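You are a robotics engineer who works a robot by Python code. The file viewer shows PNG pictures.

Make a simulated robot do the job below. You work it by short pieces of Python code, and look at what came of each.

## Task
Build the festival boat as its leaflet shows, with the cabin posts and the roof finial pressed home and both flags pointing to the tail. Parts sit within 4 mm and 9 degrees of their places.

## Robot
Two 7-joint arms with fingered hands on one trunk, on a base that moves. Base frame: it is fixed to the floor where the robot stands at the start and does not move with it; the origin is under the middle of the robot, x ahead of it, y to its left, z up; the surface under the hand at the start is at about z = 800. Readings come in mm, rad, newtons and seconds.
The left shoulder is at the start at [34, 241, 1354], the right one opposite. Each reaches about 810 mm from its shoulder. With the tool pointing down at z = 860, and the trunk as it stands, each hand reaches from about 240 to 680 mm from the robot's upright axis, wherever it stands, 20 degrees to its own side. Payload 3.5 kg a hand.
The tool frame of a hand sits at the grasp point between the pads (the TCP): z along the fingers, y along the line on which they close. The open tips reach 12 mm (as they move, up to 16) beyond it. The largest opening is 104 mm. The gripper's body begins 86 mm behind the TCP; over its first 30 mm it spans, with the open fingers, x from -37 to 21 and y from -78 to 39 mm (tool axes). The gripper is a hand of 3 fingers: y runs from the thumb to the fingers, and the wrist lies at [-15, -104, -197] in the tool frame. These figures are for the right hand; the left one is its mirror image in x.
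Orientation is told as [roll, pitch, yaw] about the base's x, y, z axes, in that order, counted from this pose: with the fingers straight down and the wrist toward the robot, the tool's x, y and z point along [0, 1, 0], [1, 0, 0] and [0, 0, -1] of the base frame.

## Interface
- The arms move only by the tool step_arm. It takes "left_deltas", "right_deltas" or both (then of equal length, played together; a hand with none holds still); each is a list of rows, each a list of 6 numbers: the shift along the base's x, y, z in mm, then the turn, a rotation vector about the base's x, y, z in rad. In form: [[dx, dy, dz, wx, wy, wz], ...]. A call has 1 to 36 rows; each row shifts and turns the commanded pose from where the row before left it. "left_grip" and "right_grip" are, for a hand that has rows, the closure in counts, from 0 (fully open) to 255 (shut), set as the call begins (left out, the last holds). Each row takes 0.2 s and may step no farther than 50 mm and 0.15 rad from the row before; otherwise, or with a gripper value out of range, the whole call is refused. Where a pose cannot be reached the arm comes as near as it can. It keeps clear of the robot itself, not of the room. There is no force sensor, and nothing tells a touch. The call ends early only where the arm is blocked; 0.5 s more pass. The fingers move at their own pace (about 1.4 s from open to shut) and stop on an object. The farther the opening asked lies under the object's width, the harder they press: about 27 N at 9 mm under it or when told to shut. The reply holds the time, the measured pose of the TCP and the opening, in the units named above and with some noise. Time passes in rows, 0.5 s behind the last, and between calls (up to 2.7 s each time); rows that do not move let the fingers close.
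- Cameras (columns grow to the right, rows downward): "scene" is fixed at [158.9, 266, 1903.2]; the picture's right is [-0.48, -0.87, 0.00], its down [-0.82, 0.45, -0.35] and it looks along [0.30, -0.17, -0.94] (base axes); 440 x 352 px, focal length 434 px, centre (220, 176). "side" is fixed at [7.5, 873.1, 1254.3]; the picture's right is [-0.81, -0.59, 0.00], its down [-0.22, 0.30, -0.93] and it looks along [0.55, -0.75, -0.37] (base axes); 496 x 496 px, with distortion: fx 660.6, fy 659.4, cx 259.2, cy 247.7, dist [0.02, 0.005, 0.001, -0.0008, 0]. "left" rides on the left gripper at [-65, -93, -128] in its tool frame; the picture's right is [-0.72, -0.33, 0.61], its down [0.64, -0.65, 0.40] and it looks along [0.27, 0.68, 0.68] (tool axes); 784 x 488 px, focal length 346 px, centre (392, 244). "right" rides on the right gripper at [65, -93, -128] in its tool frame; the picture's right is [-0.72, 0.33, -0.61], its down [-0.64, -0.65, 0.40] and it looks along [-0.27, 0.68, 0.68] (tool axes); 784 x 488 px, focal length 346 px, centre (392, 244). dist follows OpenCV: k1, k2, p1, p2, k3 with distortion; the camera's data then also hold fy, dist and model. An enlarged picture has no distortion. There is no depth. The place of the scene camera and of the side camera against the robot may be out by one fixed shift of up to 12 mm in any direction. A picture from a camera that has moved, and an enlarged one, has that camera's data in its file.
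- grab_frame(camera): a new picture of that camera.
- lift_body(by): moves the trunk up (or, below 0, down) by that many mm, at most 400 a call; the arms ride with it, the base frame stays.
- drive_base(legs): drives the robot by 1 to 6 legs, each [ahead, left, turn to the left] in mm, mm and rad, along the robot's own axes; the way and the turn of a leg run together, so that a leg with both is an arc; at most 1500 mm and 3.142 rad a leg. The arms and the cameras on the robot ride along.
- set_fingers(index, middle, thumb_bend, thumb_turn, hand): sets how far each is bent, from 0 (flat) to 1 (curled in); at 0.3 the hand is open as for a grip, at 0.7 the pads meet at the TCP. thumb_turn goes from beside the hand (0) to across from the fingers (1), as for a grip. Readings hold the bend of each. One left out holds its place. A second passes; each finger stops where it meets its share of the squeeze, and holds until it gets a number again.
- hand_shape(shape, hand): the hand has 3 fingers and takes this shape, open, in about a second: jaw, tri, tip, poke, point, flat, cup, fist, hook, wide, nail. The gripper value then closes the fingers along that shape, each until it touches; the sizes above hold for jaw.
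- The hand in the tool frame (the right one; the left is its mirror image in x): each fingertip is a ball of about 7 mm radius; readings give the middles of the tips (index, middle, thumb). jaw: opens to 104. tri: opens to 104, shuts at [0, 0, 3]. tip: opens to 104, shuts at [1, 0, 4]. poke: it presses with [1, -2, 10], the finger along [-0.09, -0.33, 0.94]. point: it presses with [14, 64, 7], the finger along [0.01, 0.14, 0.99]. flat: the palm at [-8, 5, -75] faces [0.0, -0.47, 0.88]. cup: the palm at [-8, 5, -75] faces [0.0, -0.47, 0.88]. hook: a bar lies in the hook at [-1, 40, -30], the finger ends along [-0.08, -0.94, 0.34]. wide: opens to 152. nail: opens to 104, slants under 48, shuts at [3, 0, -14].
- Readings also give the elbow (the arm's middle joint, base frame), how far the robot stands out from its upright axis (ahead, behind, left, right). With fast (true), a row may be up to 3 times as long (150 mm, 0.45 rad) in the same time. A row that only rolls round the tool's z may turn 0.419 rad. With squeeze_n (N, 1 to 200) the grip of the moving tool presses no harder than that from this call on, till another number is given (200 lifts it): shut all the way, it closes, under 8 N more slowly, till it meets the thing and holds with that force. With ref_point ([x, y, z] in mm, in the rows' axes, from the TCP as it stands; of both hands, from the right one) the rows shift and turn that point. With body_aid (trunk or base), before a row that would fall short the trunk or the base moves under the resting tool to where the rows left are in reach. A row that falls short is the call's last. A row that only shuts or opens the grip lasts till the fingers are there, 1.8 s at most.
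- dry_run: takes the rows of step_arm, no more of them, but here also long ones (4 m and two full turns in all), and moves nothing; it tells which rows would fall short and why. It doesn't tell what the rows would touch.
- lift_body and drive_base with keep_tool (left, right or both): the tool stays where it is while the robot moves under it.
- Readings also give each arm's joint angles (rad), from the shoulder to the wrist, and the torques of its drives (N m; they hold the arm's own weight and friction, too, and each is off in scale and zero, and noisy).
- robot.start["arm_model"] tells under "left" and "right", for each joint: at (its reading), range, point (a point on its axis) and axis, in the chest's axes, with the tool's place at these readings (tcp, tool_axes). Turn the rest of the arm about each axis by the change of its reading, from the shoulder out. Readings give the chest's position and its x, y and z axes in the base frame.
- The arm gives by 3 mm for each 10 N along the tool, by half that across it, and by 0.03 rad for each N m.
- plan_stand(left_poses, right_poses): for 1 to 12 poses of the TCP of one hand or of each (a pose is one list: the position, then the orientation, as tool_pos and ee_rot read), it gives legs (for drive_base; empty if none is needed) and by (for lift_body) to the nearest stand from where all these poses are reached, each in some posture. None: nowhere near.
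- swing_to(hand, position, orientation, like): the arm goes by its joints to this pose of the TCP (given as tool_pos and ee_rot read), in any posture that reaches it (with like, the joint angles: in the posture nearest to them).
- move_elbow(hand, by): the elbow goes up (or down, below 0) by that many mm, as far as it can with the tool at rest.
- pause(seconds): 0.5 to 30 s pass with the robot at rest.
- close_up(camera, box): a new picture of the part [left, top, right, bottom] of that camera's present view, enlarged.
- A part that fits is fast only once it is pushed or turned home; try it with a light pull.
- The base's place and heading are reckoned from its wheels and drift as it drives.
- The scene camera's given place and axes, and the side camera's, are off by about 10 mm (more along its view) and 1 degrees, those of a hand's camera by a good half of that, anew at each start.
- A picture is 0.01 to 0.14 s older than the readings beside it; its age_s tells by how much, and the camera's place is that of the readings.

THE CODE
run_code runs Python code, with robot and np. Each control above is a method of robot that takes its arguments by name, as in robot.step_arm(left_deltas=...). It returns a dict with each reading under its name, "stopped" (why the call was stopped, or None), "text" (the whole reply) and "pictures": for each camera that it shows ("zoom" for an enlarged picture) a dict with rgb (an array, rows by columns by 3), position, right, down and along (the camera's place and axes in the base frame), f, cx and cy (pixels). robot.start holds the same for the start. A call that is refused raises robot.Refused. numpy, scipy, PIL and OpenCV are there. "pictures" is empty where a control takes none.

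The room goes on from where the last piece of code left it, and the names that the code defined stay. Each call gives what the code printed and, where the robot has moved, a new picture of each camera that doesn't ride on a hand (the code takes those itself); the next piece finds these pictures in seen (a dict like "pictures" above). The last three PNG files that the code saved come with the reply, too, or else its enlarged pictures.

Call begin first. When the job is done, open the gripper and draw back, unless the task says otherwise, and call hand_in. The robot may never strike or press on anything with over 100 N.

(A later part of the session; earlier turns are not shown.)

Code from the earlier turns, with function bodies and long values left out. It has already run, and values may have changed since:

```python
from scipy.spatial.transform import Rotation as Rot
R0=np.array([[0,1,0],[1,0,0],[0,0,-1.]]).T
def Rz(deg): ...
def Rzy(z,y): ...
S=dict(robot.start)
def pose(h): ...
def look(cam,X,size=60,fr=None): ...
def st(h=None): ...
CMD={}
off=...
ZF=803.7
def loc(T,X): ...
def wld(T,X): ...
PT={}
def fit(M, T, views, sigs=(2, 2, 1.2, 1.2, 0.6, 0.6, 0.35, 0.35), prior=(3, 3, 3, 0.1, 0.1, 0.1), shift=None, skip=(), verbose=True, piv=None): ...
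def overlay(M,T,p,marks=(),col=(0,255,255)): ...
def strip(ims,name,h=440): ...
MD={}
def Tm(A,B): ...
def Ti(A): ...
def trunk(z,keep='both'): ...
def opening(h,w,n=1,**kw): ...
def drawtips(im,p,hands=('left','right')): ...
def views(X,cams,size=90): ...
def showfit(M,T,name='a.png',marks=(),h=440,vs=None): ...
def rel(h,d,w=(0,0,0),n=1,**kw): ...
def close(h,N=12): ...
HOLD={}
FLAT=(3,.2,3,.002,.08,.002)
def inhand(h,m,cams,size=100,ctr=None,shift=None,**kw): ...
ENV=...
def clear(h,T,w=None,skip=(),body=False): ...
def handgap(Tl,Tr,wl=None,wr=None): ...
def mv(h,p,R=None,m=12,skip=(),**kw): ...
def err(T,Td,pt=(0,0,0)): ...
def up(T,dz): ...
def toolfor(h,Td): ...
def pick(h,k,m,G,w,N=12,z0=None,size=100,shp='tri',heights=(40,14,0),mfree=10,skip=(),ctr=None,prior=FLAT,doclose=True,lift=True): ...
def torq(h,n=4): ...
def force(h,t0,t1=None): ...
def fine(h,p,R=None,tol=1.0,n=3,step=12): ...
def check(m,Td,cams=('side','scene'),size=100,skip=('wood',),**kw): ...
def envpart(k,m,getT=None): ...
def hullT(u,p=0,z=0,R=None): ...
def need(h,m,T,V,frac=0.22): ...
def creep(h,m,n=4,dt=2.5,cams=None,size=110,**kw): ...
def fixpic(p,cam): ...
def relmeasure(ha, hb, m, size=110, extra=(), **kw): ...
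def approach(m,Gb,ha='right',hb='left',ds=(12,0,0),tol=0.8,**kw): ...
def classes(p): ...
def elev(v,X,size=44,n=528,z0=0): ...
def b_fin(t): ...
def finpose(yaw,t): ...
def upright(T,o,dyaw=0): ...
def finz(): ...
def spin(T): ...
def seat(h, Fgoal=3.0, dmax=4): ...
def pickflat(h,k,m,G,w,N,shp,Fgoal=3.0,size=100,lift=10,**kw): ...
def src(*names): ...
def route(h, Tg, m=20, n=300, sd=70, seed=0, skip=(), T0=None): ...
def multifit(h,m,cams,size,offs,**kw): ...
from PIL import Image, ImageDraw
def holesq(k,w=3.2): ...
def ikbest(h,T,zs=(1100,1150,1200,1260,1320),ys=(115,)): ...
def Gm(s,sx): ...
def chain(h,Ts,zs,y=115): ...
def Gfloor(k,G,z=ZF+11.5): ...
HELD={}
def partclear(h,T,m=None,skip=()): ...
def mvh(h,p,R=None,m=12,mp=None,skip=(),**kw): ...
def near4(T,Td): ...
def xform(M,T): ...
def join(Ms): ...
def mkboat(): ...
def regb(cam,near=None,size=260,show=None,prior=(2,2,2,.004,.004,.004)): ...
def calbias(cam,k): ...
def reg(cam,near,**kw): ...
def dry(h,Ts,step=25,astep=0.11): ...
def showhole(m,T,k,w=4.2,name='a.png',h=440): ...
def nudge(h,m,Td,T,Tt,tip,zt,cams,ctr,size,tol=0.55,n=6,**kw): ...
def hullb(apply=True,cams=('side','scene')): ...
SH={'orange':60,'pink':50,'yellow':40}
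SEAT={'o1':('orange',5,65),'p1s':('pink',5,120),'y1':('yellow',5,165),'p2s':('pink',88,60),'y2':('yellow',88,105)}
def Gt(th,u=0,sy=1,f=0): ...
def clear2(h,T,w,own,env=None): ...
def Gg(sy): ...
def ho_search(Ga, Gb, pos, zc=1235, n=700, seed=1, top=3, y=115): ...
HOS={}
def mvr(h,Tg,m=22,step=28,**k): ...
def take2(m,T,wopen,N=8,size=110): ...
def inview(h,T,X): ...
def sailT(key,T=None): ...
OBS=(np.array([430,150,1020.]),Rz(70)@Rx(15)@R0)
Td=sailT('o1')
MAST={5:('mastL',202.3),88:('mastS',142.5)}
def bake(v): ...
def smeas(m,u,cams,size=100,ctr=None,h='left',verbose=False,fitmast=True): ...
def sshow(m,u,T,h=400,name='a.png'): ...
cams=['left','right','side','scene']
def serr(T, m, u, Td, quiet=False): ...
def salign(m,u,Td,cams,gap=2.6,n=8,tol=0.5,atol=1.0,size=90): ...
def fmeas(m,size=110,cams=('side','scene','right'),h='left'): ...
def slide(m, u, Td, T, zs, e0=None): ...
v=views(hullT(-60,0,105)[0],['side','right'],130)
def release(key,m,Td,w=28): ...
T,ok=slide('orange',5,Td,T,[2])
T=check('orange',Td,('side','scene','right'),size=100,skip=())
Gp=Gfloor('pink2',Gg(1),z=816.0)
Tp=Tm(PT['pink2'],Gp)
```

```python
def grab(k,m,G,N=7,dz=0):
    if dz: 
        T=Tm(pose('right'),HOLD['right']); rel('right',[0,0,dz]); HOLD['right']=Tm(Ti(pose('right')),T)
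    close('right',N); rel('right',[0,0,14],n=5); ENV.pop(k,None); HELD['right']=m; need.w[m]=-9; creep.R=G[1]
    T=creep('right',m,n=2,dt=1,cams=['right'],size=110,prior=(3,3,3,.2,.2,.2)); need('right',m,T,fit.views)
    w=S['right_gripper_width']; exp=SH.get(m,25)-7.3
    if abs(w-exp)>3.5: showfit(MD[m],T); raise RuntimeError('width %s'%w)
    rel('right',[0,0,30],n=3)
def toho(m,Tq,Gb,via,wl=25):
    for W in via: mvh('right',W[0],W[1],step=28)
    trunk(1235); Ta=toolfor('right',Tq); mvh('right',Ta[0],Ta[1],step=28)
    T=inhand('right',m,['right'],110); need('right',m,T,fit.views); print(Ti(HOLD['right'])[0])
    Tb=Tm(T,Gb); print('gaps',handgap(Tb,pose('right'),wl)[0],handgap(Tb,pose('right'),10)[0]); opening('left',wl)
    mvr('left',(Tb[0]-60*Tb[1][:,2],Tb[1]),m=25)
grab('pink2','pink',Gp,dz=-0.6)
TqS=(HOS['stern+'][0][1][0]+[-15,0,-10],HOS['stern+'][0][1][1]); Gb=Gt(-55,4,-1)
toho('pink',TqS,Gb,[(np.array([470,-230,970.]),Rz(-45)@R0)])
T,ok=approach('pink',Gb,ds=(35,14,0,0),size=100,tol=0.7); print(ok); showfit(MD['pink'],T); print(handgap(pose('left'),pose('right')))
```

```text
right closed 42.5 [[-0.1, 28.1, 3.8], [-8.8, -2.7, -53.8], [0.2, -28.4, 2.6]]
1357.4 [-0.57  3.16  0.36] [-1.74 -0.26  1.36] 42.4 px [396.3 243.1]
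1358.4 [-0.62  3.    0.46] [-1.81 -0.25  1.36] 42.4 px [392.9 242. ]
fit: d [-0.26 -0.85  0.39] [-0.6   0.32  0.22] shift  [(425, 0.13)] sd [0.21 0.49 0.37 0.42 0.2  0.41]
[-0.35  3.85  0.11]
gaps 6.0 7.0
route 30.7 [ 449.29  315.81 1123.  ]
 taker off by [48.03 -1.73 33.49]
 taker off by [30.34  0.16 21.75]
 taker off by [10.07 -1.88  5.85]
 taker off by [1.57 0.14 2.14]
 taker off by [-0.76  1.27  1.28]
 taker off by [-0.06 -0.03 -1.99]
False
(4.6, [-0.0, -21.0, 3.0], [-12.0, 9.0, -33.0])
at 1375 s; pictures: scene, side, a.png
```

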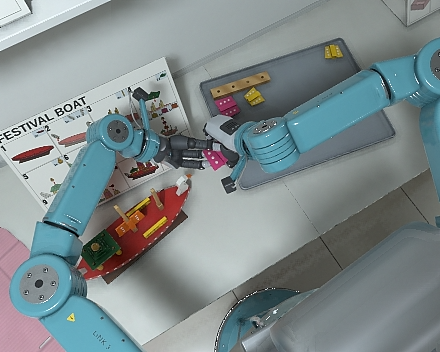

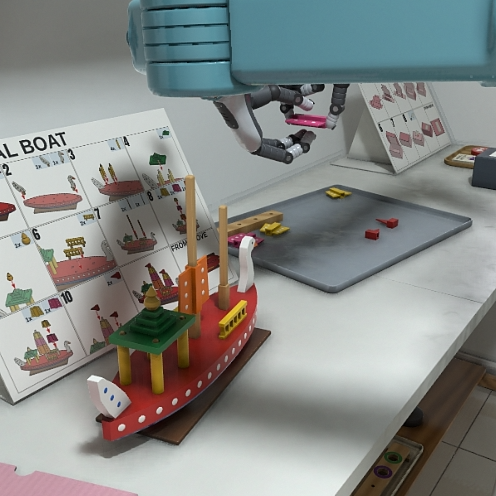

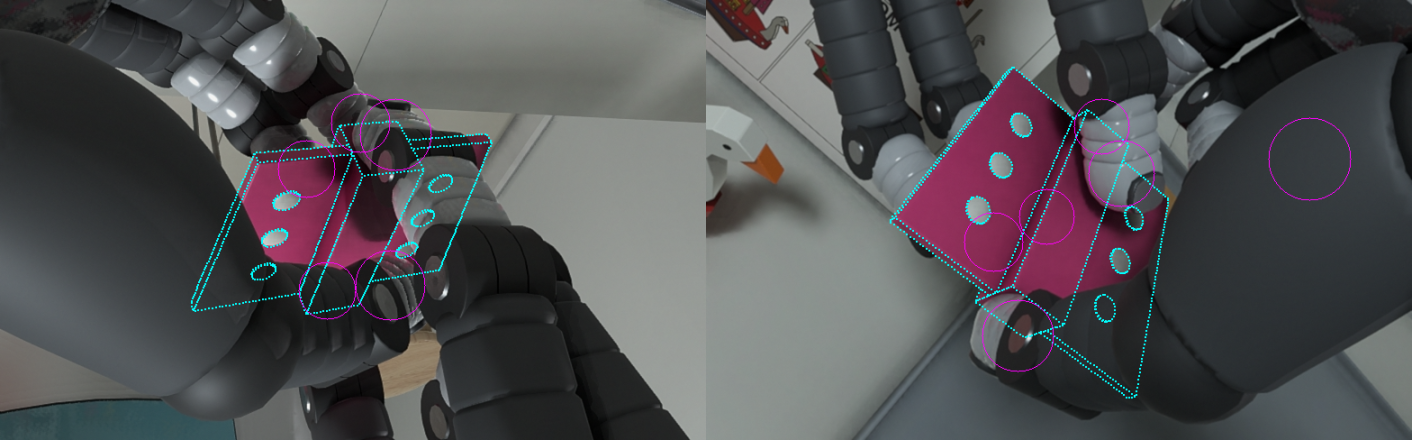

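```python
T=take2('pink',T,56)
def toseat(key,obs=OBS,zc=1290):
    m,u,z=SEAT[key]; Td=sailT(key); H=MAST[u][1]-(z-SH.get(m,0)/2)
    Tl=toolfor('left',up(Td,H+45)); print('seat clearance',clear2('left',toolfor('left',Td),26,'mastL1' if u==5 else 'mastS2'),Tl[1][:,2])
    mvh('right',CMD['right'][0]+[-10,-90,10],step=28)
    mvr('left',Tl,m=25); trunk(zc); mvr('right',obs,m=25); rel('left',[0,0,-30],n=4)
    return Td,H
if abs(S['left_gripper_width']-9.3)<2.5:
    Td,H=toseat('p1s'); T,Tt,ok=salign('pink',5,Td,cams); print(ok); sshow('pink',5,T,h=340,name='b.png')
```

```text
left closed 8.6 [[-8.8, 10.9, 4.8], [8.8, 11.1, 4.0], [0.0, -13.8, 2.3]]
fit: d [-1.66  1.74  1.06] [-1.35 -0.5  -3.73] shift [ 0.   -0.   -2.09 -0.95 -0.32  0.56] [(308, 0.09), (412, 0.11), (434, 0.1)] sd [0.2  0.21 0.27 0.15 0.14 0.13]
(array([ 3.59, -1.6 ,  5.27]), array([[ 0.56,  0.06, -0.83],
       [ 0.05, -1.  , -0.04],
       [-0.83, -0.02, -0.56]])) 8.5 [[-9.3, 10.4, 4.0], [8.8, 11.1, 4.0], [-0.2, -13.6, 2.6]]
seat clearance (16.2, 'mastL1') [ 0.23 -0.8  -0.56]
   opening vs mast top [-0.79  0.64 15.9 ] deg [-0.26 -0.7   0.75] [212, 151, 102, 240] [291, 284, 237, 434]
   opening vs mast top [-0.02 -0.12  4.68] deg [ 0.05 -0.18 -0.08] [170, 138, 110, 215] [311, 361, 238, 422]
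   opening vs mast top [-0.01 -0.2   2.62] deg [ 0.31 -0.33  0.02] [159, 137, 106, 210] [309, 386, 234, 421]
True
at 1394 s; pictures: scene, side, a.png, b.png
```

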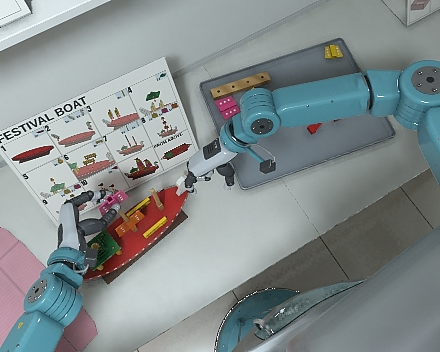

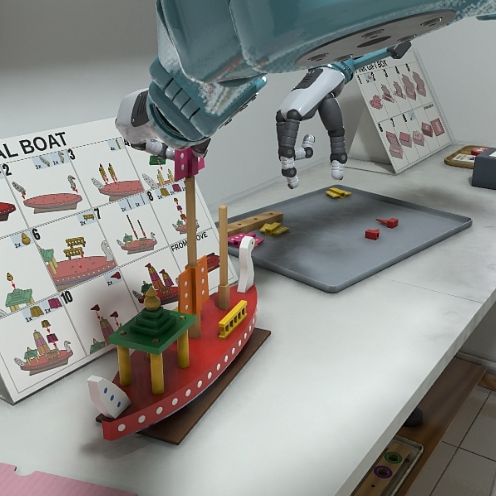

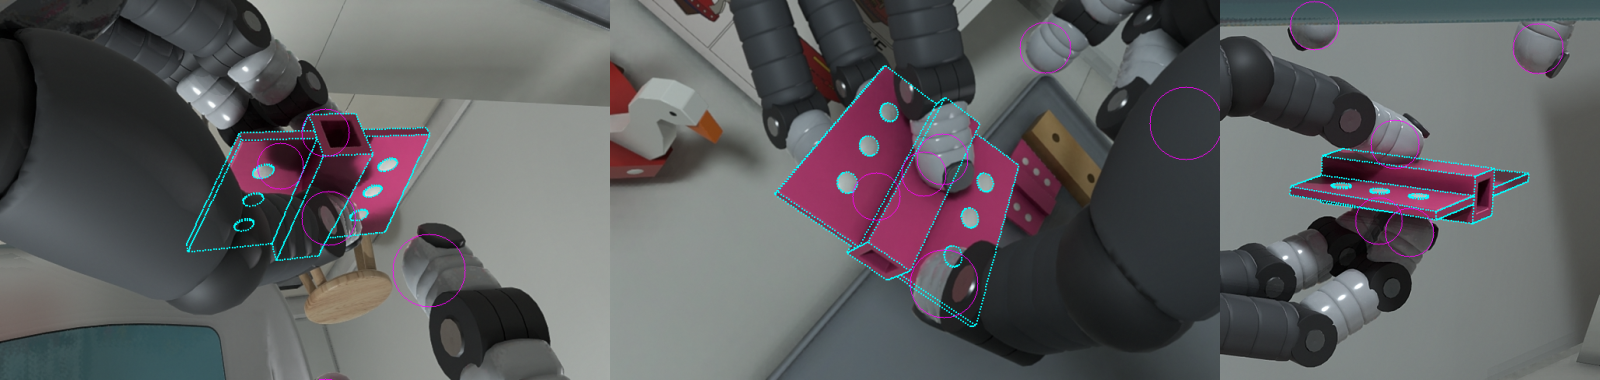

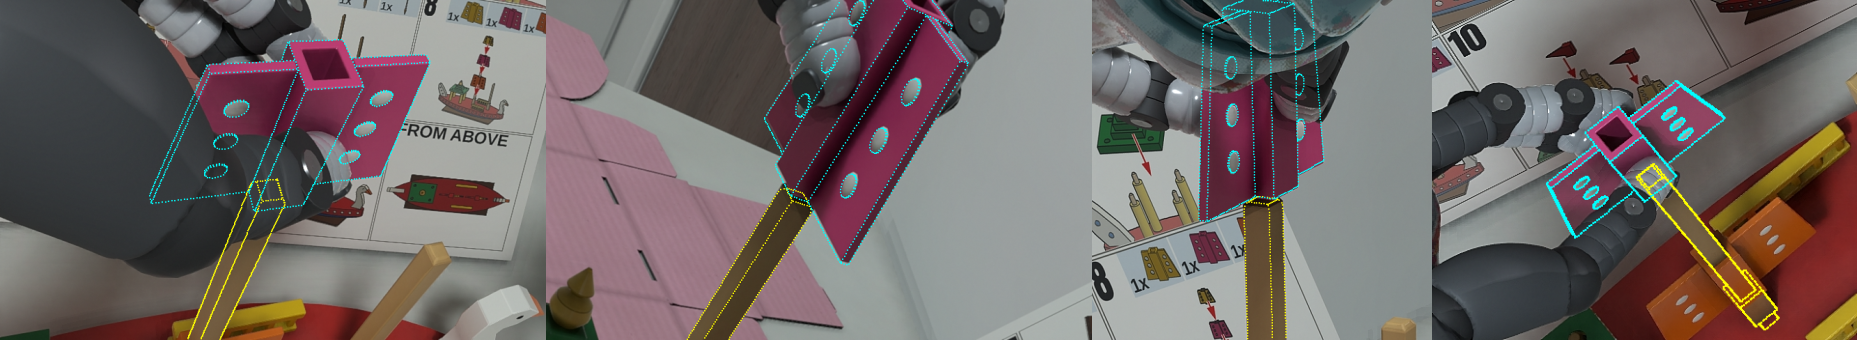

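```python
def threadon(key,Td,H,T,end=2.0):
    m,u,z=SEAT[key]; e,a,tip=serr(T,m,u,Td); T=fmeas(m); err(T,Td)
    zs=[H-4,H-12]; 
    while zs[-1]>32: zs.append(zs[-1]-20)
    if zs[-1]>14: zs.append(9)
    zs=[z for z in zs if z>end+2]+[end]
    return slide(m,u,Td,T,zs,e0=e)
T,ok=threadon('p1s',Td,H,T); print(ok)
if ok:
    release('p1s','pink',Td); mv('left',[400,440,1150],step=25); hullb()
    T=check('pink',Td,('side','scene','right'),size=100,skip=())
showfit(MD['pink'],T,h=340)
```

```text
opening vs mast top [-0.01 -0.2   2.62] deg [ 0.31 -0.33  0.02] [159, 137, 106, 210] [309, 386, 234, 421]
   part err (bow,port,up) [  0.18  -0.29 109.35] deg [ 0.29 -0.15 -0.02]
   part err (bow,port,up) [  0.56   0.37 102.45] deg [ 0.19 -0.18 -0.09]
   part err (bow,port,up) [-0.26 -1.19 96.12] deg [ 0.82 -1.24  0.1 ]
   part err (bow,port,up) [ 0.77  1.07 75.75] deg [ 0.2  -0.54  0.09]
   part err (bow,port,up) [-0.23 -0.15 54.4 ] deg [-0.02 -0.69 -0.03]
   part err (bow,port,up) [ 0.07 -1.16 36.78] deg [ 0.11 -0.56  0.08]
   part err (bow,port,up) [ 0.63  0.99 15.2 ] deg [-1.16  0.81  2.07]
   part err (bow,port,up) [-1.08 -0.35  7.34] deg [-0.72  0.29  0.34]
   part err (bow,port,up) [-0.02  0.55  1.93] deg [ 0.08  0.73 -0.28]
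True
   part err (bow,port,up) [ 0. -0.  0.] deg [ 0. -0. -0.]
[1468, 1484]
   part err (bow,port,up) [0.09 0.02 0.05] deg [-0.03  0.06  0.49]
at 1410 s; pictures: scene, side, a.png
```

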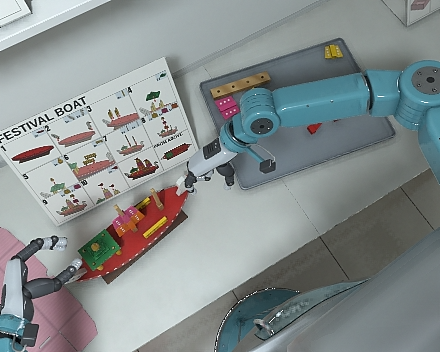

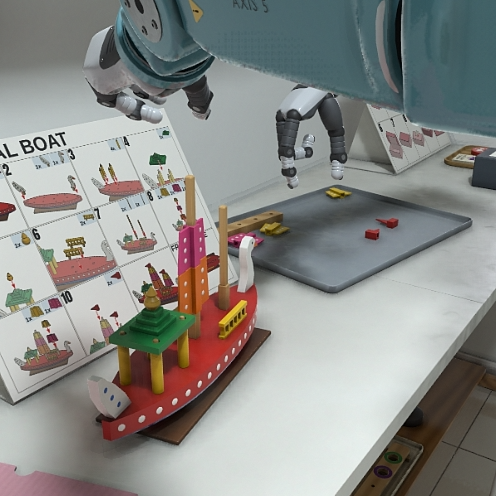

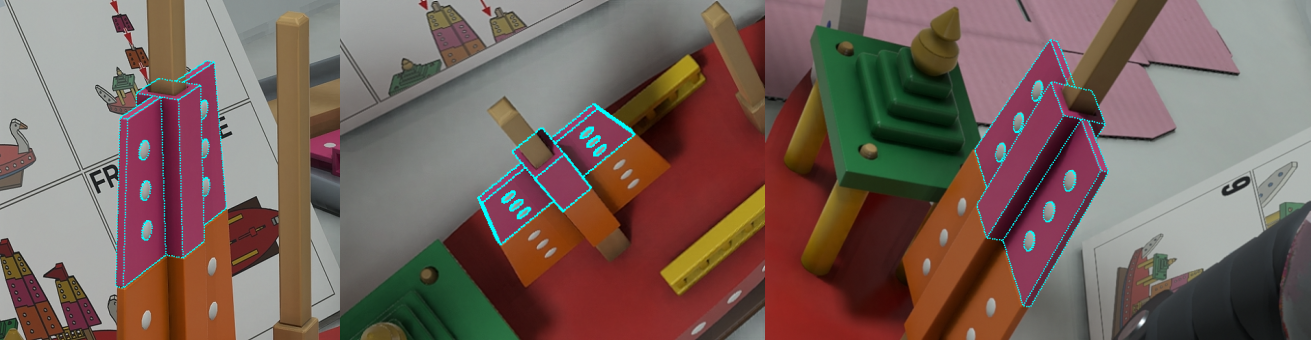

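```python
PARKL=(np.array([350,480,1070.]),Rz(-20)@R0)
mvr('left',PARKL,m=25)
mv('right',[470,-80,1000],Rz(20)@R0,step=32); trunk(1160); opening('right',44)
Gy=Gfloor('yel2',Gg(1),z=815.8); Tp=Tm(PT['yel2'],Gy)
mv('right',[600,-320,930],Tp[1],step=32); trunk(1105)
mv('right',Tp[0]+[0,0,45],Tp[1],step=25)
V=[v for v in views(PT['yel2'][0],['right','scene'],130) if v is not None]
T=fit(MD['yellow'],PT['yel2'],V[:1],prior=FLAT); print(T[0]-PT['yel2'][0])
strip([drawtips(overlay(MD['yellow'],T,v,[wld(T,[0,0,20+d])*[1,1,0]+[0,0,ZF] for d in(0,5,10,15,20)]),v) for v in V],'a.png',488)
print([ (w,clear('right',Tp,w,skip=('table','yel2'))) for w in(38,40,42,44)]); st()
```

```text
fit: d [ 0.65 -0.07  0.02] [ 0.01  0.15 -0.02] shift  [(410, 0.12)] sd [0.09 0.19 0.13 0.11 0.23 0.11]
[ 0.26  0.6  -0.07]
[(38, (-0.1, 'rim0', (0, 26, 4))), (40, (-1.1, 'rim0', (0, 27, 4))), (42, (-2.1, 'rim0', (0, 28, 4))), (44, (-3.0, 'rim0', (0, 29, 4)))]
left [349.38, 481.88, 1070.07] [0.001, -0.004, -0.3427] w 26.6 q [2.372, 1.758, -1.351, 2.32, 1.869, -1.587, 0.311] elb [78.03, 659.5, 1093.37]
right [702.92, -399.53, 860.67] [-0.005, -0.005, -0.3777] w 43.6 q [1.714, 0.824, -1.599, 0.771, 1.337, -0.867, 0.424] elb [325.7, -328.83, 1083.07]
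chest [82.7, 114.7, 1107.3] [0.9755, -0.0053, -0.2199] base [3.7, 114.8, -0.005]
at 1425 s; pictures: scene, side, a.png
```

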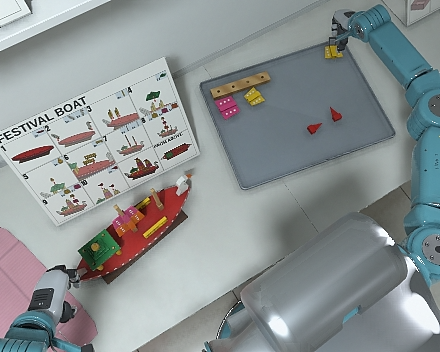

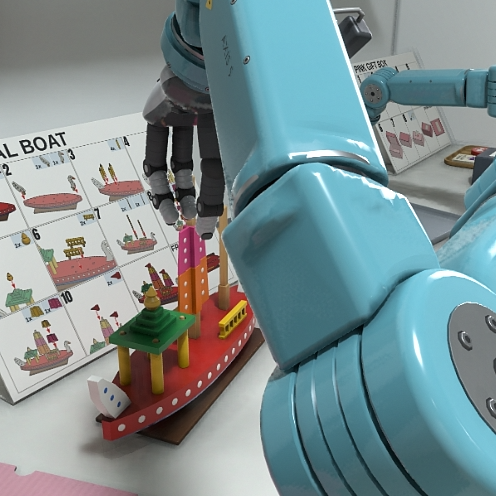

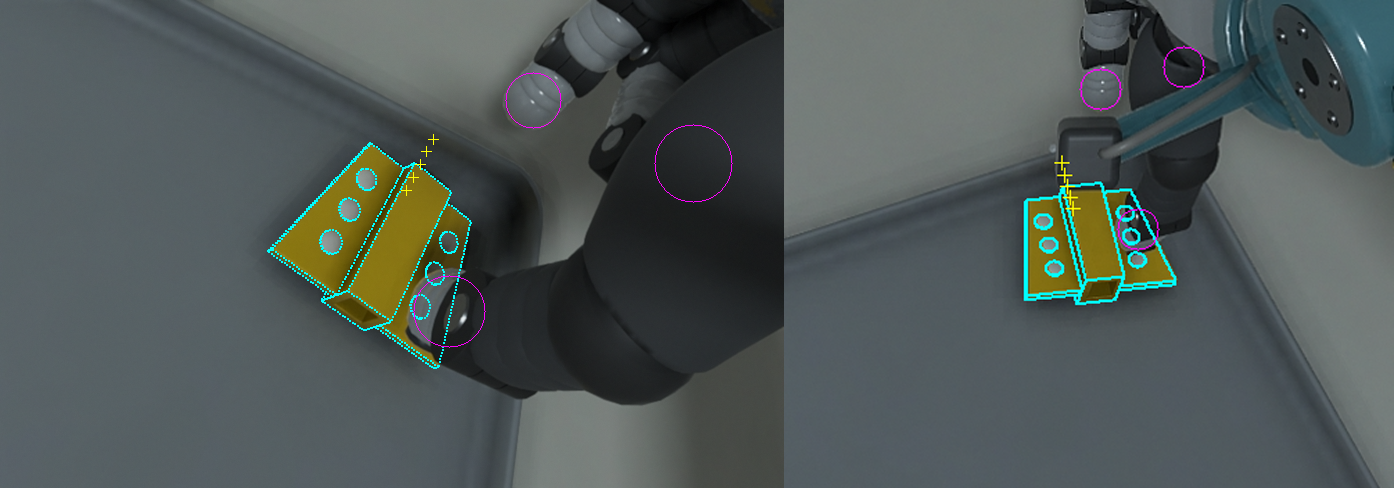

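```python
PT['yel2']=T; opening('right',46,2); print(S['right_fingertips'])
ia=S['right_fingertips'][0][1]; G=Gg(1); G=(G[0]+[0,0,26.6-ia],G[1]); Gy=Gfloor('yel2',G,z=816.0); Tp=Tm(PT['yel2'],Gy)
fine('right',Tp[0]+[0,0,16],Tp[1],tol=0.8); t0=torq('right',2); ims=[]
for dz in(16,10,5,0):
    if dz<16: fine('right',Tp[0]+off+[0,0,dz],Tp[1],tol=0.9,n=2,step=4)
    v=look('right',PT['yel2'][0],90); T=fit(MD['yellow'],PT['yel2'],[v],prior=FLAT,verbose=False); tp=loc(T,wld(pose('right'),np.array(S['right_fingertips'])[[0,2]]))
    off=0.6*np.r_[(T[0]-PT['yel2'][0])[:2],0] if dz==16 else off
    F=force('right',t0); print(dz,T[0]-PT['yel2'][0],'tips in part',tp.round(1).tolist(),'F',F.round(1)); ims.append(drawtips(overlay(MD['yellow'],T,v),v))
    if F[2]>9: break
HOLD['right']=Tm(Ti(pose('right')),T); strip(ims[-2:],'a.png',440)
```

```text
[[0.3, 29.1, 3.6], [-8.7, -3.9, -47.7], [-0.4, -29.6, 3.2]]
16 [-1.48 -0.51  0.07] tips in part [[0.8, 17.1, 26.4], [-0.3, 18.2, -32.4]] F [-0.1  0.1  0.2]
10 [-1.06 -0.9   0.05] tips in part [[1.2, 11.8, 26.2], [0.1, 12.9, -32.6]] F [-0.7  0.9  0.9]
5 [-2.26  0.72 -0.05] tips in part [[-1.3, 6.7, 28.4], [-1.7, 7.3, -30.6]] F [-1.6  0.3  2.2]
0 [ 0.69  0.6  -0.02] tips in part [[-1.2, 2.0, 27.7], [-2.3, 2.0, -33.8]] F [-1.2  0.6  4.9]
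at 1434 s; pictures: scene, side, a.png
```

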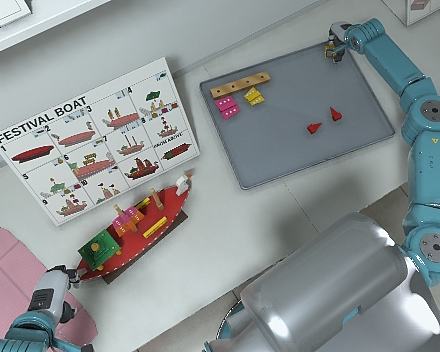

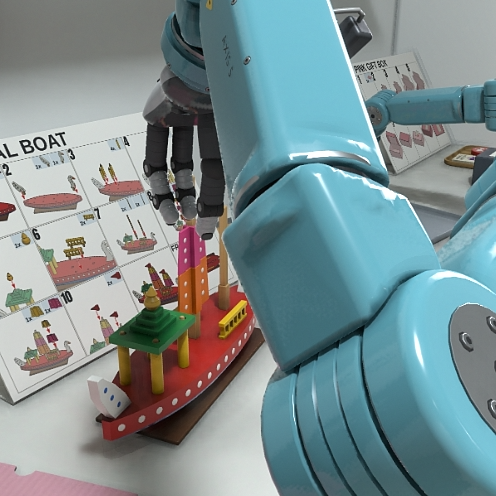

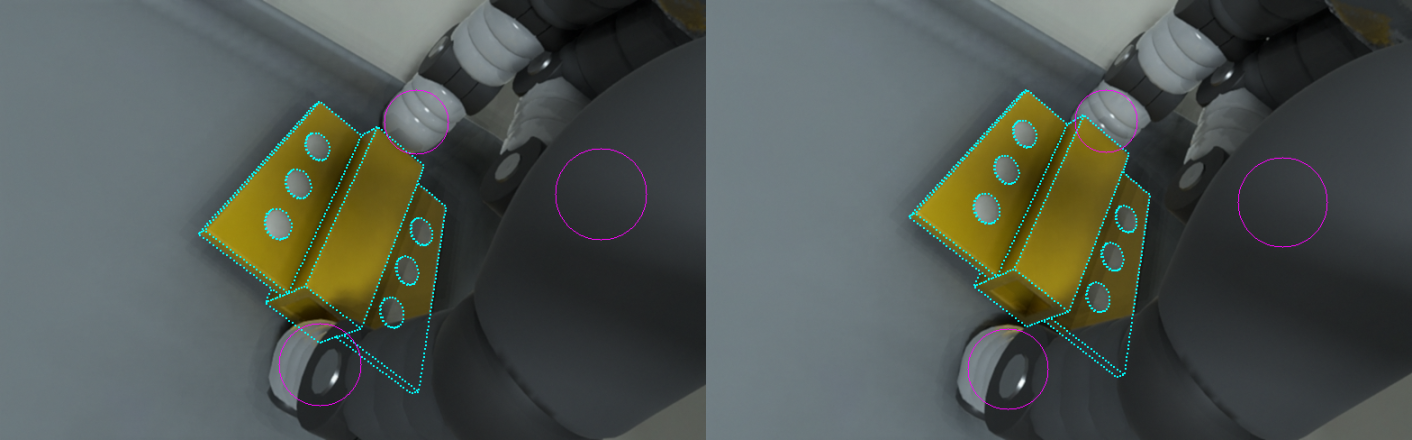

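```python
rel('right',T[1]@[1.4,-0.5,-1.0]); HOLD['right']=Tm(Ti(pose('right')),T)
close('right',7); HOLD['right']=Ti(Gg(1)); rel('right',[-2,1,14],n=5); ENV.pop('yel2',None); HELD['right']='yellow'; need.w['yellow']=-9; creep.R=Gy[1]
T=creep('right','yellow',n=2,dt=1,cams=['right'],size=100,prior=(3,3,3,.2,.2,.2)); showfit(MD['yellow'],T)
```

```text
right closed 33.2 [[-0.3, 23.9, 3.9], [-9.1, -4.3, -55.8], [-0.1, -23.9, 3.3]]
1438.4 [-0.96  3.3  -0.5 ] [-2.28  0.4   2.58] 34.0 px [392.7 237.9]
1439.4 [-0.99  3.2  -0.42] [-2.33  0.36  2.51] 34.0 px [393.9 241.7]
at 1439 s; pictures: scene, side, a.png
```

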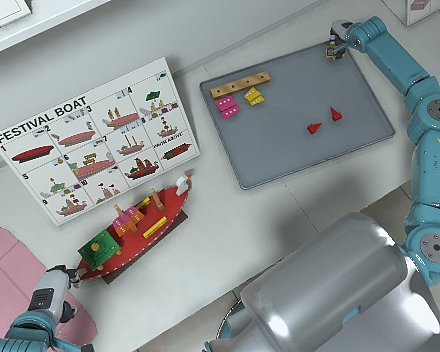

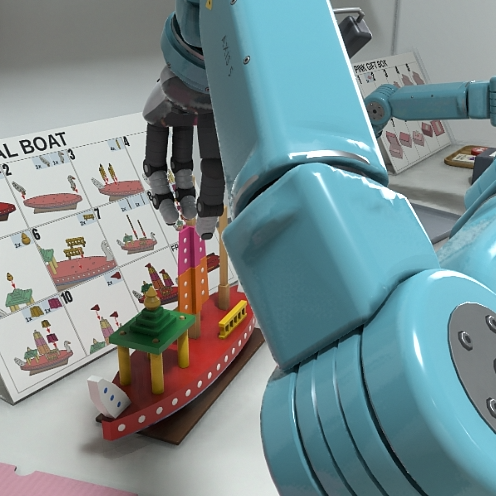

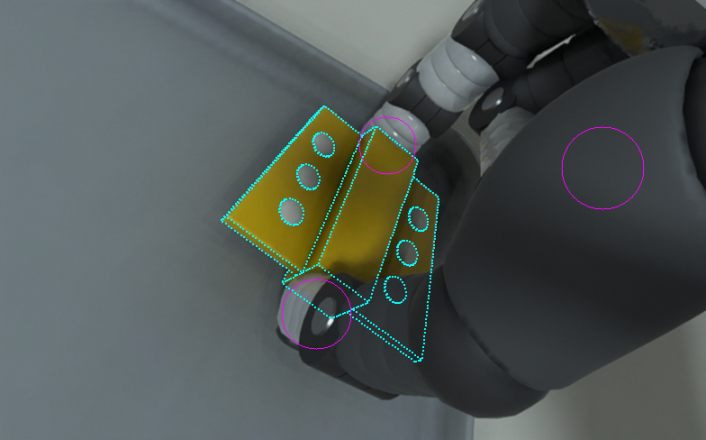

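```python
def approach2(m,Gb,ds=(35,14,4),tolF=0.8,tolP=1.2,tolU=1.8,n=6,size=100):
    for i in range(len(ds)+n+1):
        T=relmeasure('right','left',m,verbose=False,size=size); G=Tm(Ti(T),pose('left')); e=G[0]-Gb[0]; print(' taker off by',e.round(2))
        if i>len(ds)-1 and abs(e[0])<tolF and abs(e[1])<tolP and abs(e[2])<tolU: return T,True
        if i==len(ds)+n: break
        d=ds[i] if i<len(ds) else 0; Tb=Tm(T,Gb); p,R=pose('left'); dd=(Tb[0]-d*Tb[1][:,2]-p)*(1 if i<=len(ds) else 0.6)
        rel('left',dd,Rot.from_matrix(Tb[1]@R.T).as_rotvec() if i==0 else(0,0,0),n=max(1,int(np.linalg.norm(dd)/4)))
    return T,False
rel('right',[0,0,30],n=3)
Gb=Gt(-57,1,-1)
toho('yellow',TqS,Gb,[(np.array([620,-320,930.]),CMD['right'][1]),(np.array([520,-200,980.]),R0)])
T,ok=approach2('yellow',Gb,size=90); print(ok); showfit(MD['yellow'],T); print(handgap(pose('left'),pose('right')))
```

```text
fit: d [ 0.47 -0.35  0.23] [-0.36 -1.16  0.21] shift  [(362, 0.12)] sd [0.24 0.59 0.47 0.61 0.26 0.52]
[-1.46  3.56 -0.59]
gaps 7.2 5.0
route 27.7 [ 489.3   242.68 1098.9 ]
 taker off by [52.36 -3.23 30.52]
 taker off by [28.9   0.27 20.68]
 taker off by [10.94 -0.29  7.31]
 taker off by [3.37 0.59 2.16]
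 taker off by [ 0.41 -0.18  0.49]
True
(6.1, [-0.0, -28.0, -18.0], [2.0, 31.0, -14.0])
at 1462 s; pictures: scene, side, a.png
```

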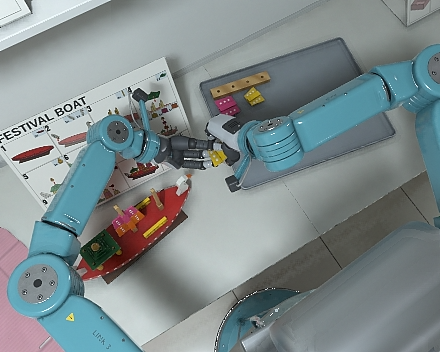

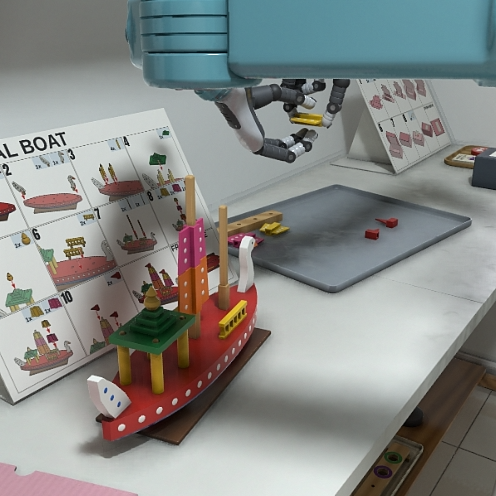

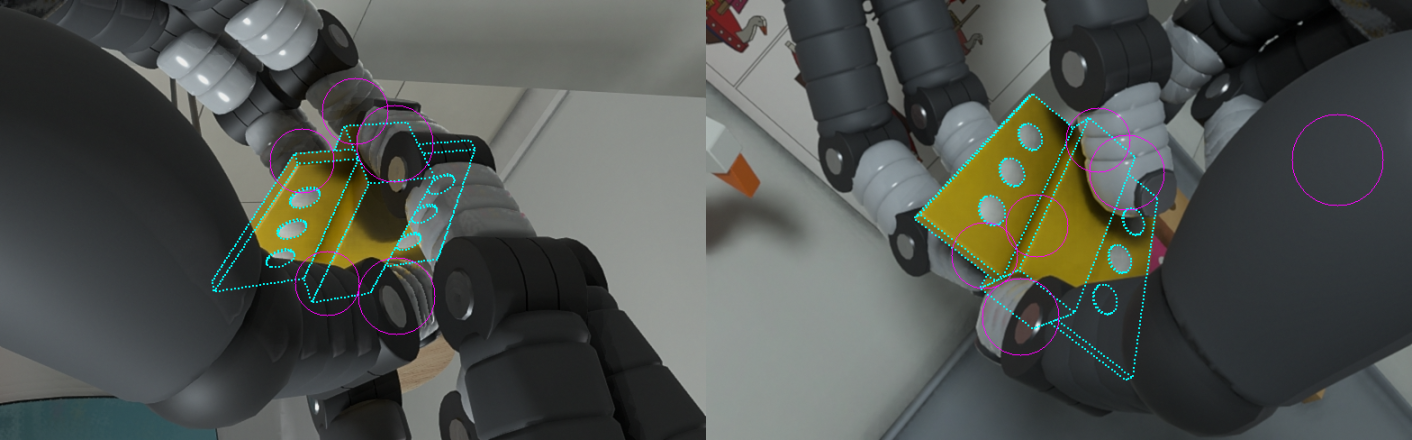

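```python
T=take2('yellow',T,46,size=100)
if abs(S['left_gripper_width']-9.3)<2.5:
    Td,H=toseat('y1'); T,Tt,ok=salign('yellow',5,Td,cams); print(ok); sshow('yellow',5,T,h=340,name='b.png')
```

```text
left closed 7.1 [[-8.7, 12.8, 3.4], [9.4, 12.3, 4.1], [0.3, -12.5, 3.2]]
fit: d [-0.14  0.19 -0.37] [ 1.99 -0.2  -0.27] shift [ 0.   -0.   -0.5   0.18  0.39 -0.87] [(247, 0.09), (326, 0.13), (306, 0.12)] sd [0.22 0.24 0.32 0.22 0.2  0.2 ]
(array([ 3.67, -0.21,  3.87]), array([[ 0.55,  0.  , -0.84],
       [-0.01, -1.  , -0.01],
       [-0.84,  0.01, -0.55]])) 8.2 [[-8.7, 12.8, 3.4], [9.1, 11.2, 3.3], [-0.3, -13.4, 2.9]]
seat clearance (13.0, 'p1s') [ 0.2  -0.81 -0.55]
   opening vs mast top [ 1.59  0.07 12.16] deg [1.9  0.97 0.65] [115, 148, 103, 127] [230, 291, 160, 283]
   opening vs mast top [1.18 0.56 5.41] deg [-1.24 -0.59  0.26] [87, 148, 105, 123] [237, 341, 160, 260]
   opening vs mast top [-1.4  -0.29  2.07] deg [-0.37  0.01  0.36] [74, 134, 106, 114] [234, 350, 165, 265]
   opening vs mast top [-0.87 -0.28  1.87] deg [-0.41  0.06  0.37] [76, 128, 107, 115] [237, 346, 161, 266]
   opening vs mast top [ 0.04 -0.05  2.52] deg [-0.17  0.28  0.17] [79, 131, 113, 113] [155, 341, 166, 262]
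True
at 1481 s; pictures: scene, side, a.png, b.png
```

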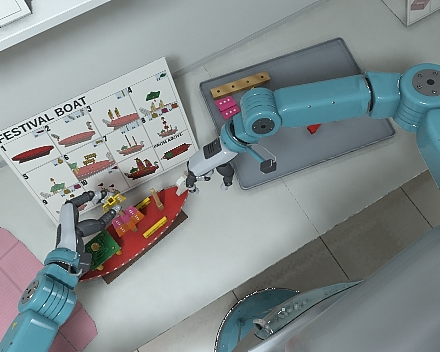

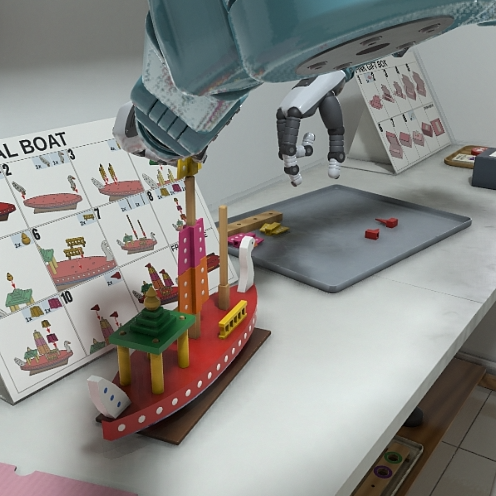

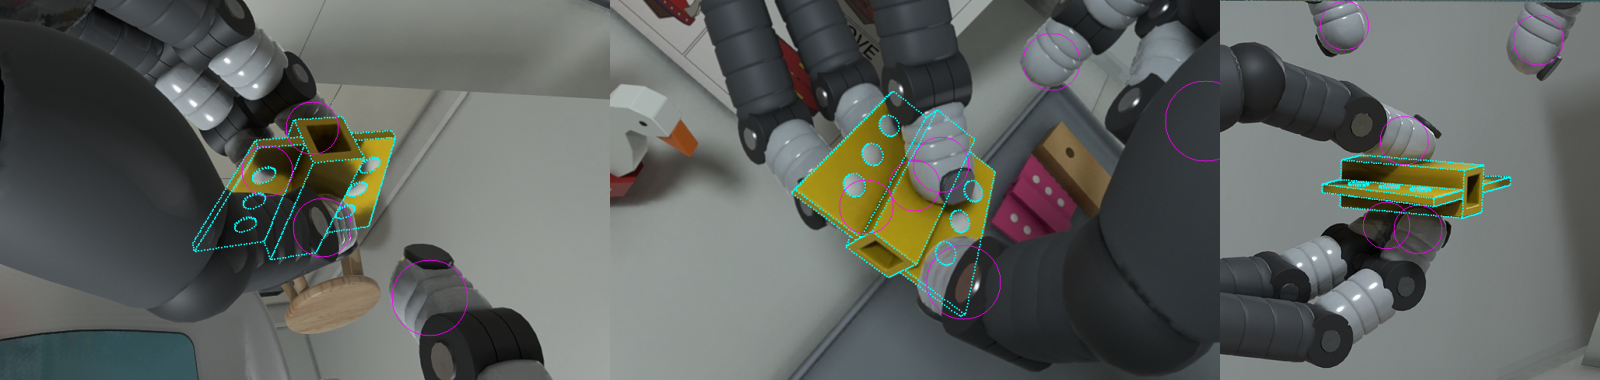

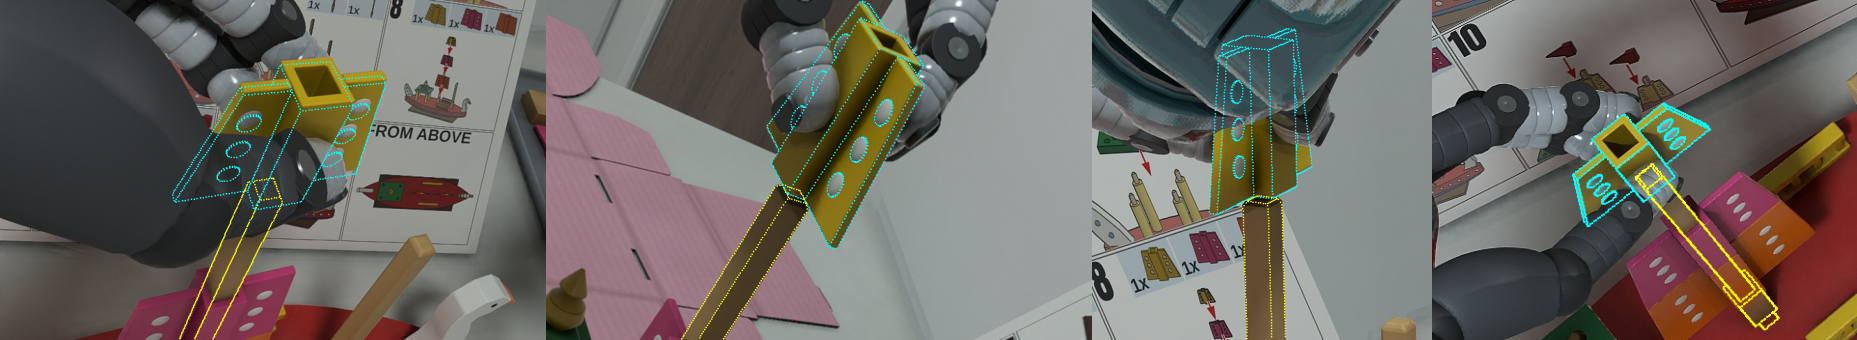

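```python
cams=['right','side','scene']
T,Tt,ok=salign('yellow',5,Td,cams)
if ok: T,ok=threadon('y1',Td,H,T); print(ok)
if ok:
    release('y1','yellow',Td); mv('left',[400,440,1150],step=25); hullb()
    T=check('yellow',Td,('side','scene','right'),size=100,skip=())
showfit(MD['yellow'],T,h=340)
```

```text
opening vs mast top [ 0.09 -0.02  2.48] deg [0.07 0.29 0.08] [130, 113, 115] [346, 164, 262]
   opening vs mast top [ 0.09 -0.02  2.48] deg [0.07 0.29 0.08] [130, 113, 115] [346, 164, 262]
   part err (bow,port,up) [ 0.14  0.13 59.97] deg [ 0.03 -0.09  0.31]
   part err (bow,port,up) [ 0.55  0.14 54.52] deg [ 0.07 -0.04  0.39]
   part err (bow,port,up) [ 0.77  0.72 45.78] deg [0.15 0.05 0.35]
   part err (bow,port,up) [-0.84  0.04 26.09] deg [ 0.07 -0.07  0.32]
   part err (bow,port,up) [-1.2   0.67  8.73] deg [-0.05 -0.08  0.34]
   part err (bow,port,up) [-0.4   0.06  1.73] deg [-0.28 -0.13  0.44]
True
left err [ 1.2  -3.24  1.28] [-0.04 -0.22  0.  ] deg
   part err (bow,port,up) [0.01 0.01 0.  ] deg [ 0. -0.  0.]
[1460, 1525]
   part err (bow,port,up) [-0.35  0.02 -0.04] deg [0.06 0.19 0.94]
at 1495 s; pictures: scene, side, a.png
```

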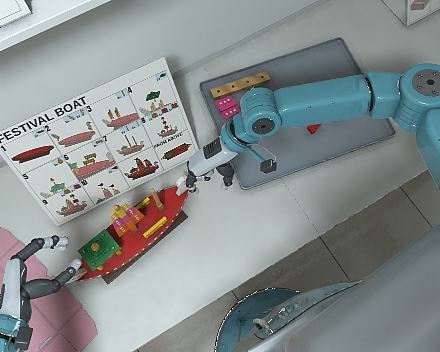

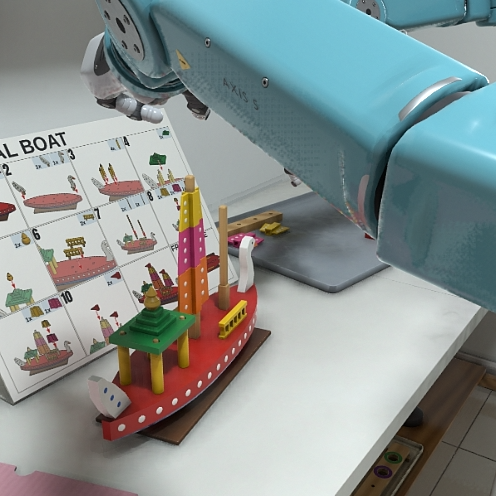

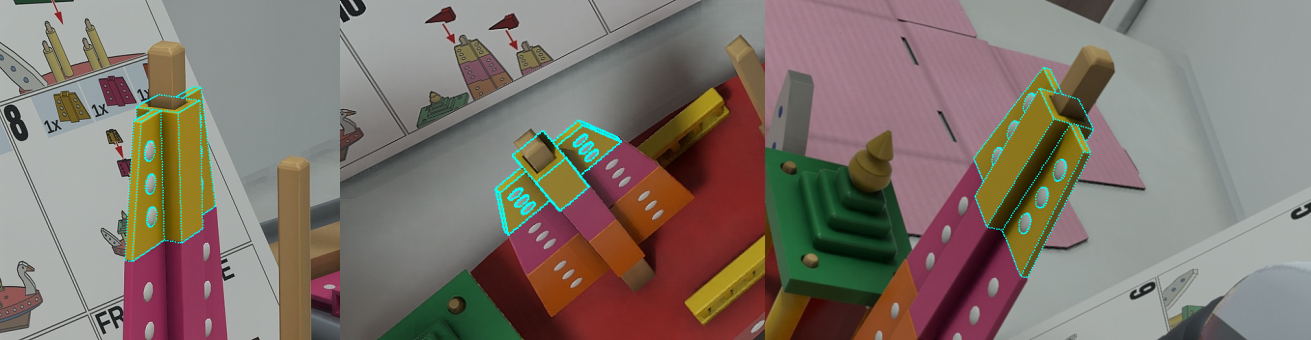

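```python
def Ggt(sy,phi,u=0):
    z=np.array([np.sin(np.radians(phi)),-np.cos(np.radians(phi)),0]); return np.array([0,1.2,u])-3.6*z,Rzy(z,[0,0,sy])
print(PT['pink1'],PT['yel1'])
for k,m in(('pink1','pink'),('yel1','yellow')):
  for phi in(-35,-25,-15,0,15,25,35):
    G=Ggt(-1,phi); Tp=Tm(PT[k],G); Gb=Gt(55,4,-1); G0=(G[0]-[0,1.2,0],G[1])
    print(k,phi,Tp[1][:,2],clear('right',Tp,SH[m]+6,skip=('table',k)),clear('right',Tp,SH[m]+6,skip=(k,'rim3'))[:2],[o[2] and o[2][0] for o in ikbest('right',Tp,zs=(1085,1120,1160))],min(handgap((Gb[0]-d*Gb[1][:,2],Gb[1]),G0,w,SH[m]-7)[0] for d,w in((0,10),(0,24),(10,24),(20,24),(35,24))))
z=look('scene',PT['pink1'][0]+[0,-30,0],170); Image.fromarray(z['rgb']).resize((880,704)).save('a.png')
```

```text
(array([686.78, -35.69, 810.72]), array([[ 1.  , -0.  , -0.02],
       [-0.02,  0.  , -1.  ],
       [ 0.  ,  1.  ,  0.  ]])) (array([ 678.67, -115.99,  810.75]), array([[-0.99, -0.  , -0.14],
       [-0.14, -0.  ,  0.99],
       [-0.  ,  1.  , -0.  ]]))
pink1 -35 [-0.57  0.01 -0.82] (-24.3, 'wall', (-15, -104, -197)) (-24.3, 'wall') [None, None, None] 7.2
pink1 -25 [-0.42  0.01 -0.91] (1.5, 'rim3', (0, 35, 4)) (0.9, 'table') [None, None, None] 7.2
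pink1 -15 [-0.26  0.01 -0.97] (1.5, 'rim3', (0, 35, 4)) (0.9, 'table') [None, None, None] 7.3
pink1 0 [ 0. -0. -1.] (1.5, 'rim3', (0, 35, 4)) (0.9, 'table') [None, None, None] 5.7
pink1 15 [ 0.26 -0.01 -0.97] (1.5, 'rim3', (0, 35, 4)) (0.9, 'table') [0.79, 0.69, 0.16] -18.3
pink1 25 [ 0.43 -0.01 -0.9 ] (1.5, 'rim3', (0, 35, 4)) (0.9, 'table') [0.93, 0.88, 0.77] -42.7
pink1 35 [ 0.58 -0.01 -0.82] (1.2, 'rim3', (2, 43, -14)) (1.0, 'table') [1.04, 0.99, 0.9] -57.6
yel1 -35 [ 0.57  0.08 -0.82] (17.7, 'holder', (0, 30, 4)) (1.0, 'table') [0.52, 0.48, 0.47] 3.5
yel1 -25 [ 0.42  0.06 -0.9 ] (17.7, 'holder', (0, 30, 4)) (1.0, 'table') [0.5, 0.57, 0.59] 3.5
yel1 -15 [ 0.26  0.04 -0.96] (17.8, 'holder', (0, 30, 4)) (1.0, 'table') [0.46, 0.53, 0.61] 3.6
yel1 0 [ 0.  0. -1.] (14.8, 'holder', (2, 38, -14)) (1.0, 'table') [0.37, 0.44, None] 2.8
yel1 15 [-0.25 -0.04 -0.97] (10.4, 'holder', (2, 38, -14)) (1.0, 'table') [None, None, None] -18.3
yel1 25 [-0.41 -0.06 -0.91] (7.4, 'holder', (2, 38, -14)) (1.0, 'table') [None, None, None] -42.7
yel1 35 [-0.56 -0.08 -0.82] (4.5, 'holder', (2, 38, -14)) (1.0, 'table') [None, None, None] -57.6
at 1495 s; pictures: a.png
```

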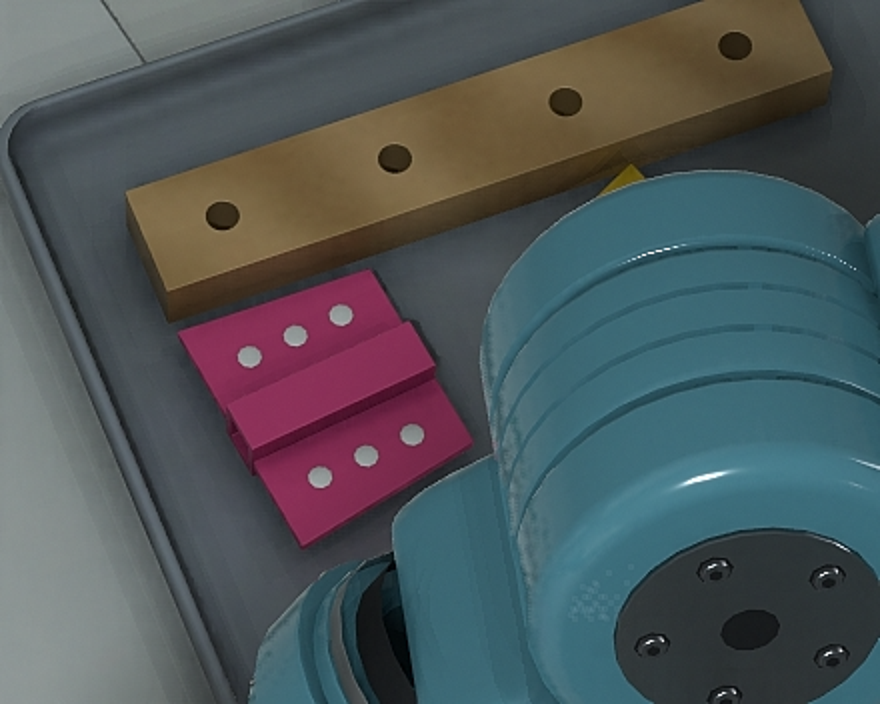

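```python
mvr('left',PARKL,m=25)
mv('right',[500,-20,1000],Rz(80)@R0,step=30); trunk(1125); opening('right',56,2)
ia=S['right_fingertips'][0][1]; print(ia)
G=Ggt(-1,18,u=ia-32.5); Tp=Tm(PT['pink1'],G); print(Tp,clear('right',Tp,56,skip=('table','pink1')))
pick('right','pink1','pink',G,56,size=110,shp='tip',heights=(35,16,7,0),doclose=False,mfree=5)
T=Tm(pose('right'),HOLD['right']); print(loc(T,wld(pose('right'),np.array(S['right_fingertips'])[[0,2]])))
strip(pick.ims[-2:],'a.png',440); st()
```

```text
34.9
(array([685.6 , -38.06, 815.35]), array([[-0.95,  0.02,  0.31],
       [ 0.02,  1.  , -0.01],
       [-0.31, -0.  , -0.95]])) (3.9, 'rim3', (0, 35, 4))
 at 35 part seen off by [-0.39 -0.29  0.02] 0.1 deg; edges 526 / 554 tool [ 1.02 -0.47 34.92]
 at 16 part seen off by [0.3  0.82 0.16] 0.2 deg; edges 495 / 554 tool [ 0.12 -0.87 16.02]
 at 7 part seen off by [0.11 0.47 0.12] 0.1 deg; edges 480 / 555 tool [-0.28  0.13  6.82]
 at 0 part seen off by [1.08 1.19 0.14] 0.1 deg; edges 476 / 555 tool [1.12 0.93 1.52]
[[  0.97   2.1  -32.24]
 [ -0.04   3.13  38.26]]
left [350.18, 480.78, 1071.77] [-0.006, -0.005, -0.3527] w 28.9 q [-0.431, 1.356, 1.401, 2.335, 1.799, -1.604, 0.298] elb [79.23, 654.6, 1085.67]
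right [686.72, -37.13, 816.87] [-0.318, -0.002, 1.5473] w 54.2 q [1.478, 0.405, -1.335, 0.819, 1.864, -0.993, -1.464] elb [370.17, -222.32, 1046.57]
chest [75.7, 114.5, 1125.3] [0.9796, -0.0054, -0.201] base [3.7, 114.8, -0.005]
at 1512 s; pictures: scene, side, a.png
```

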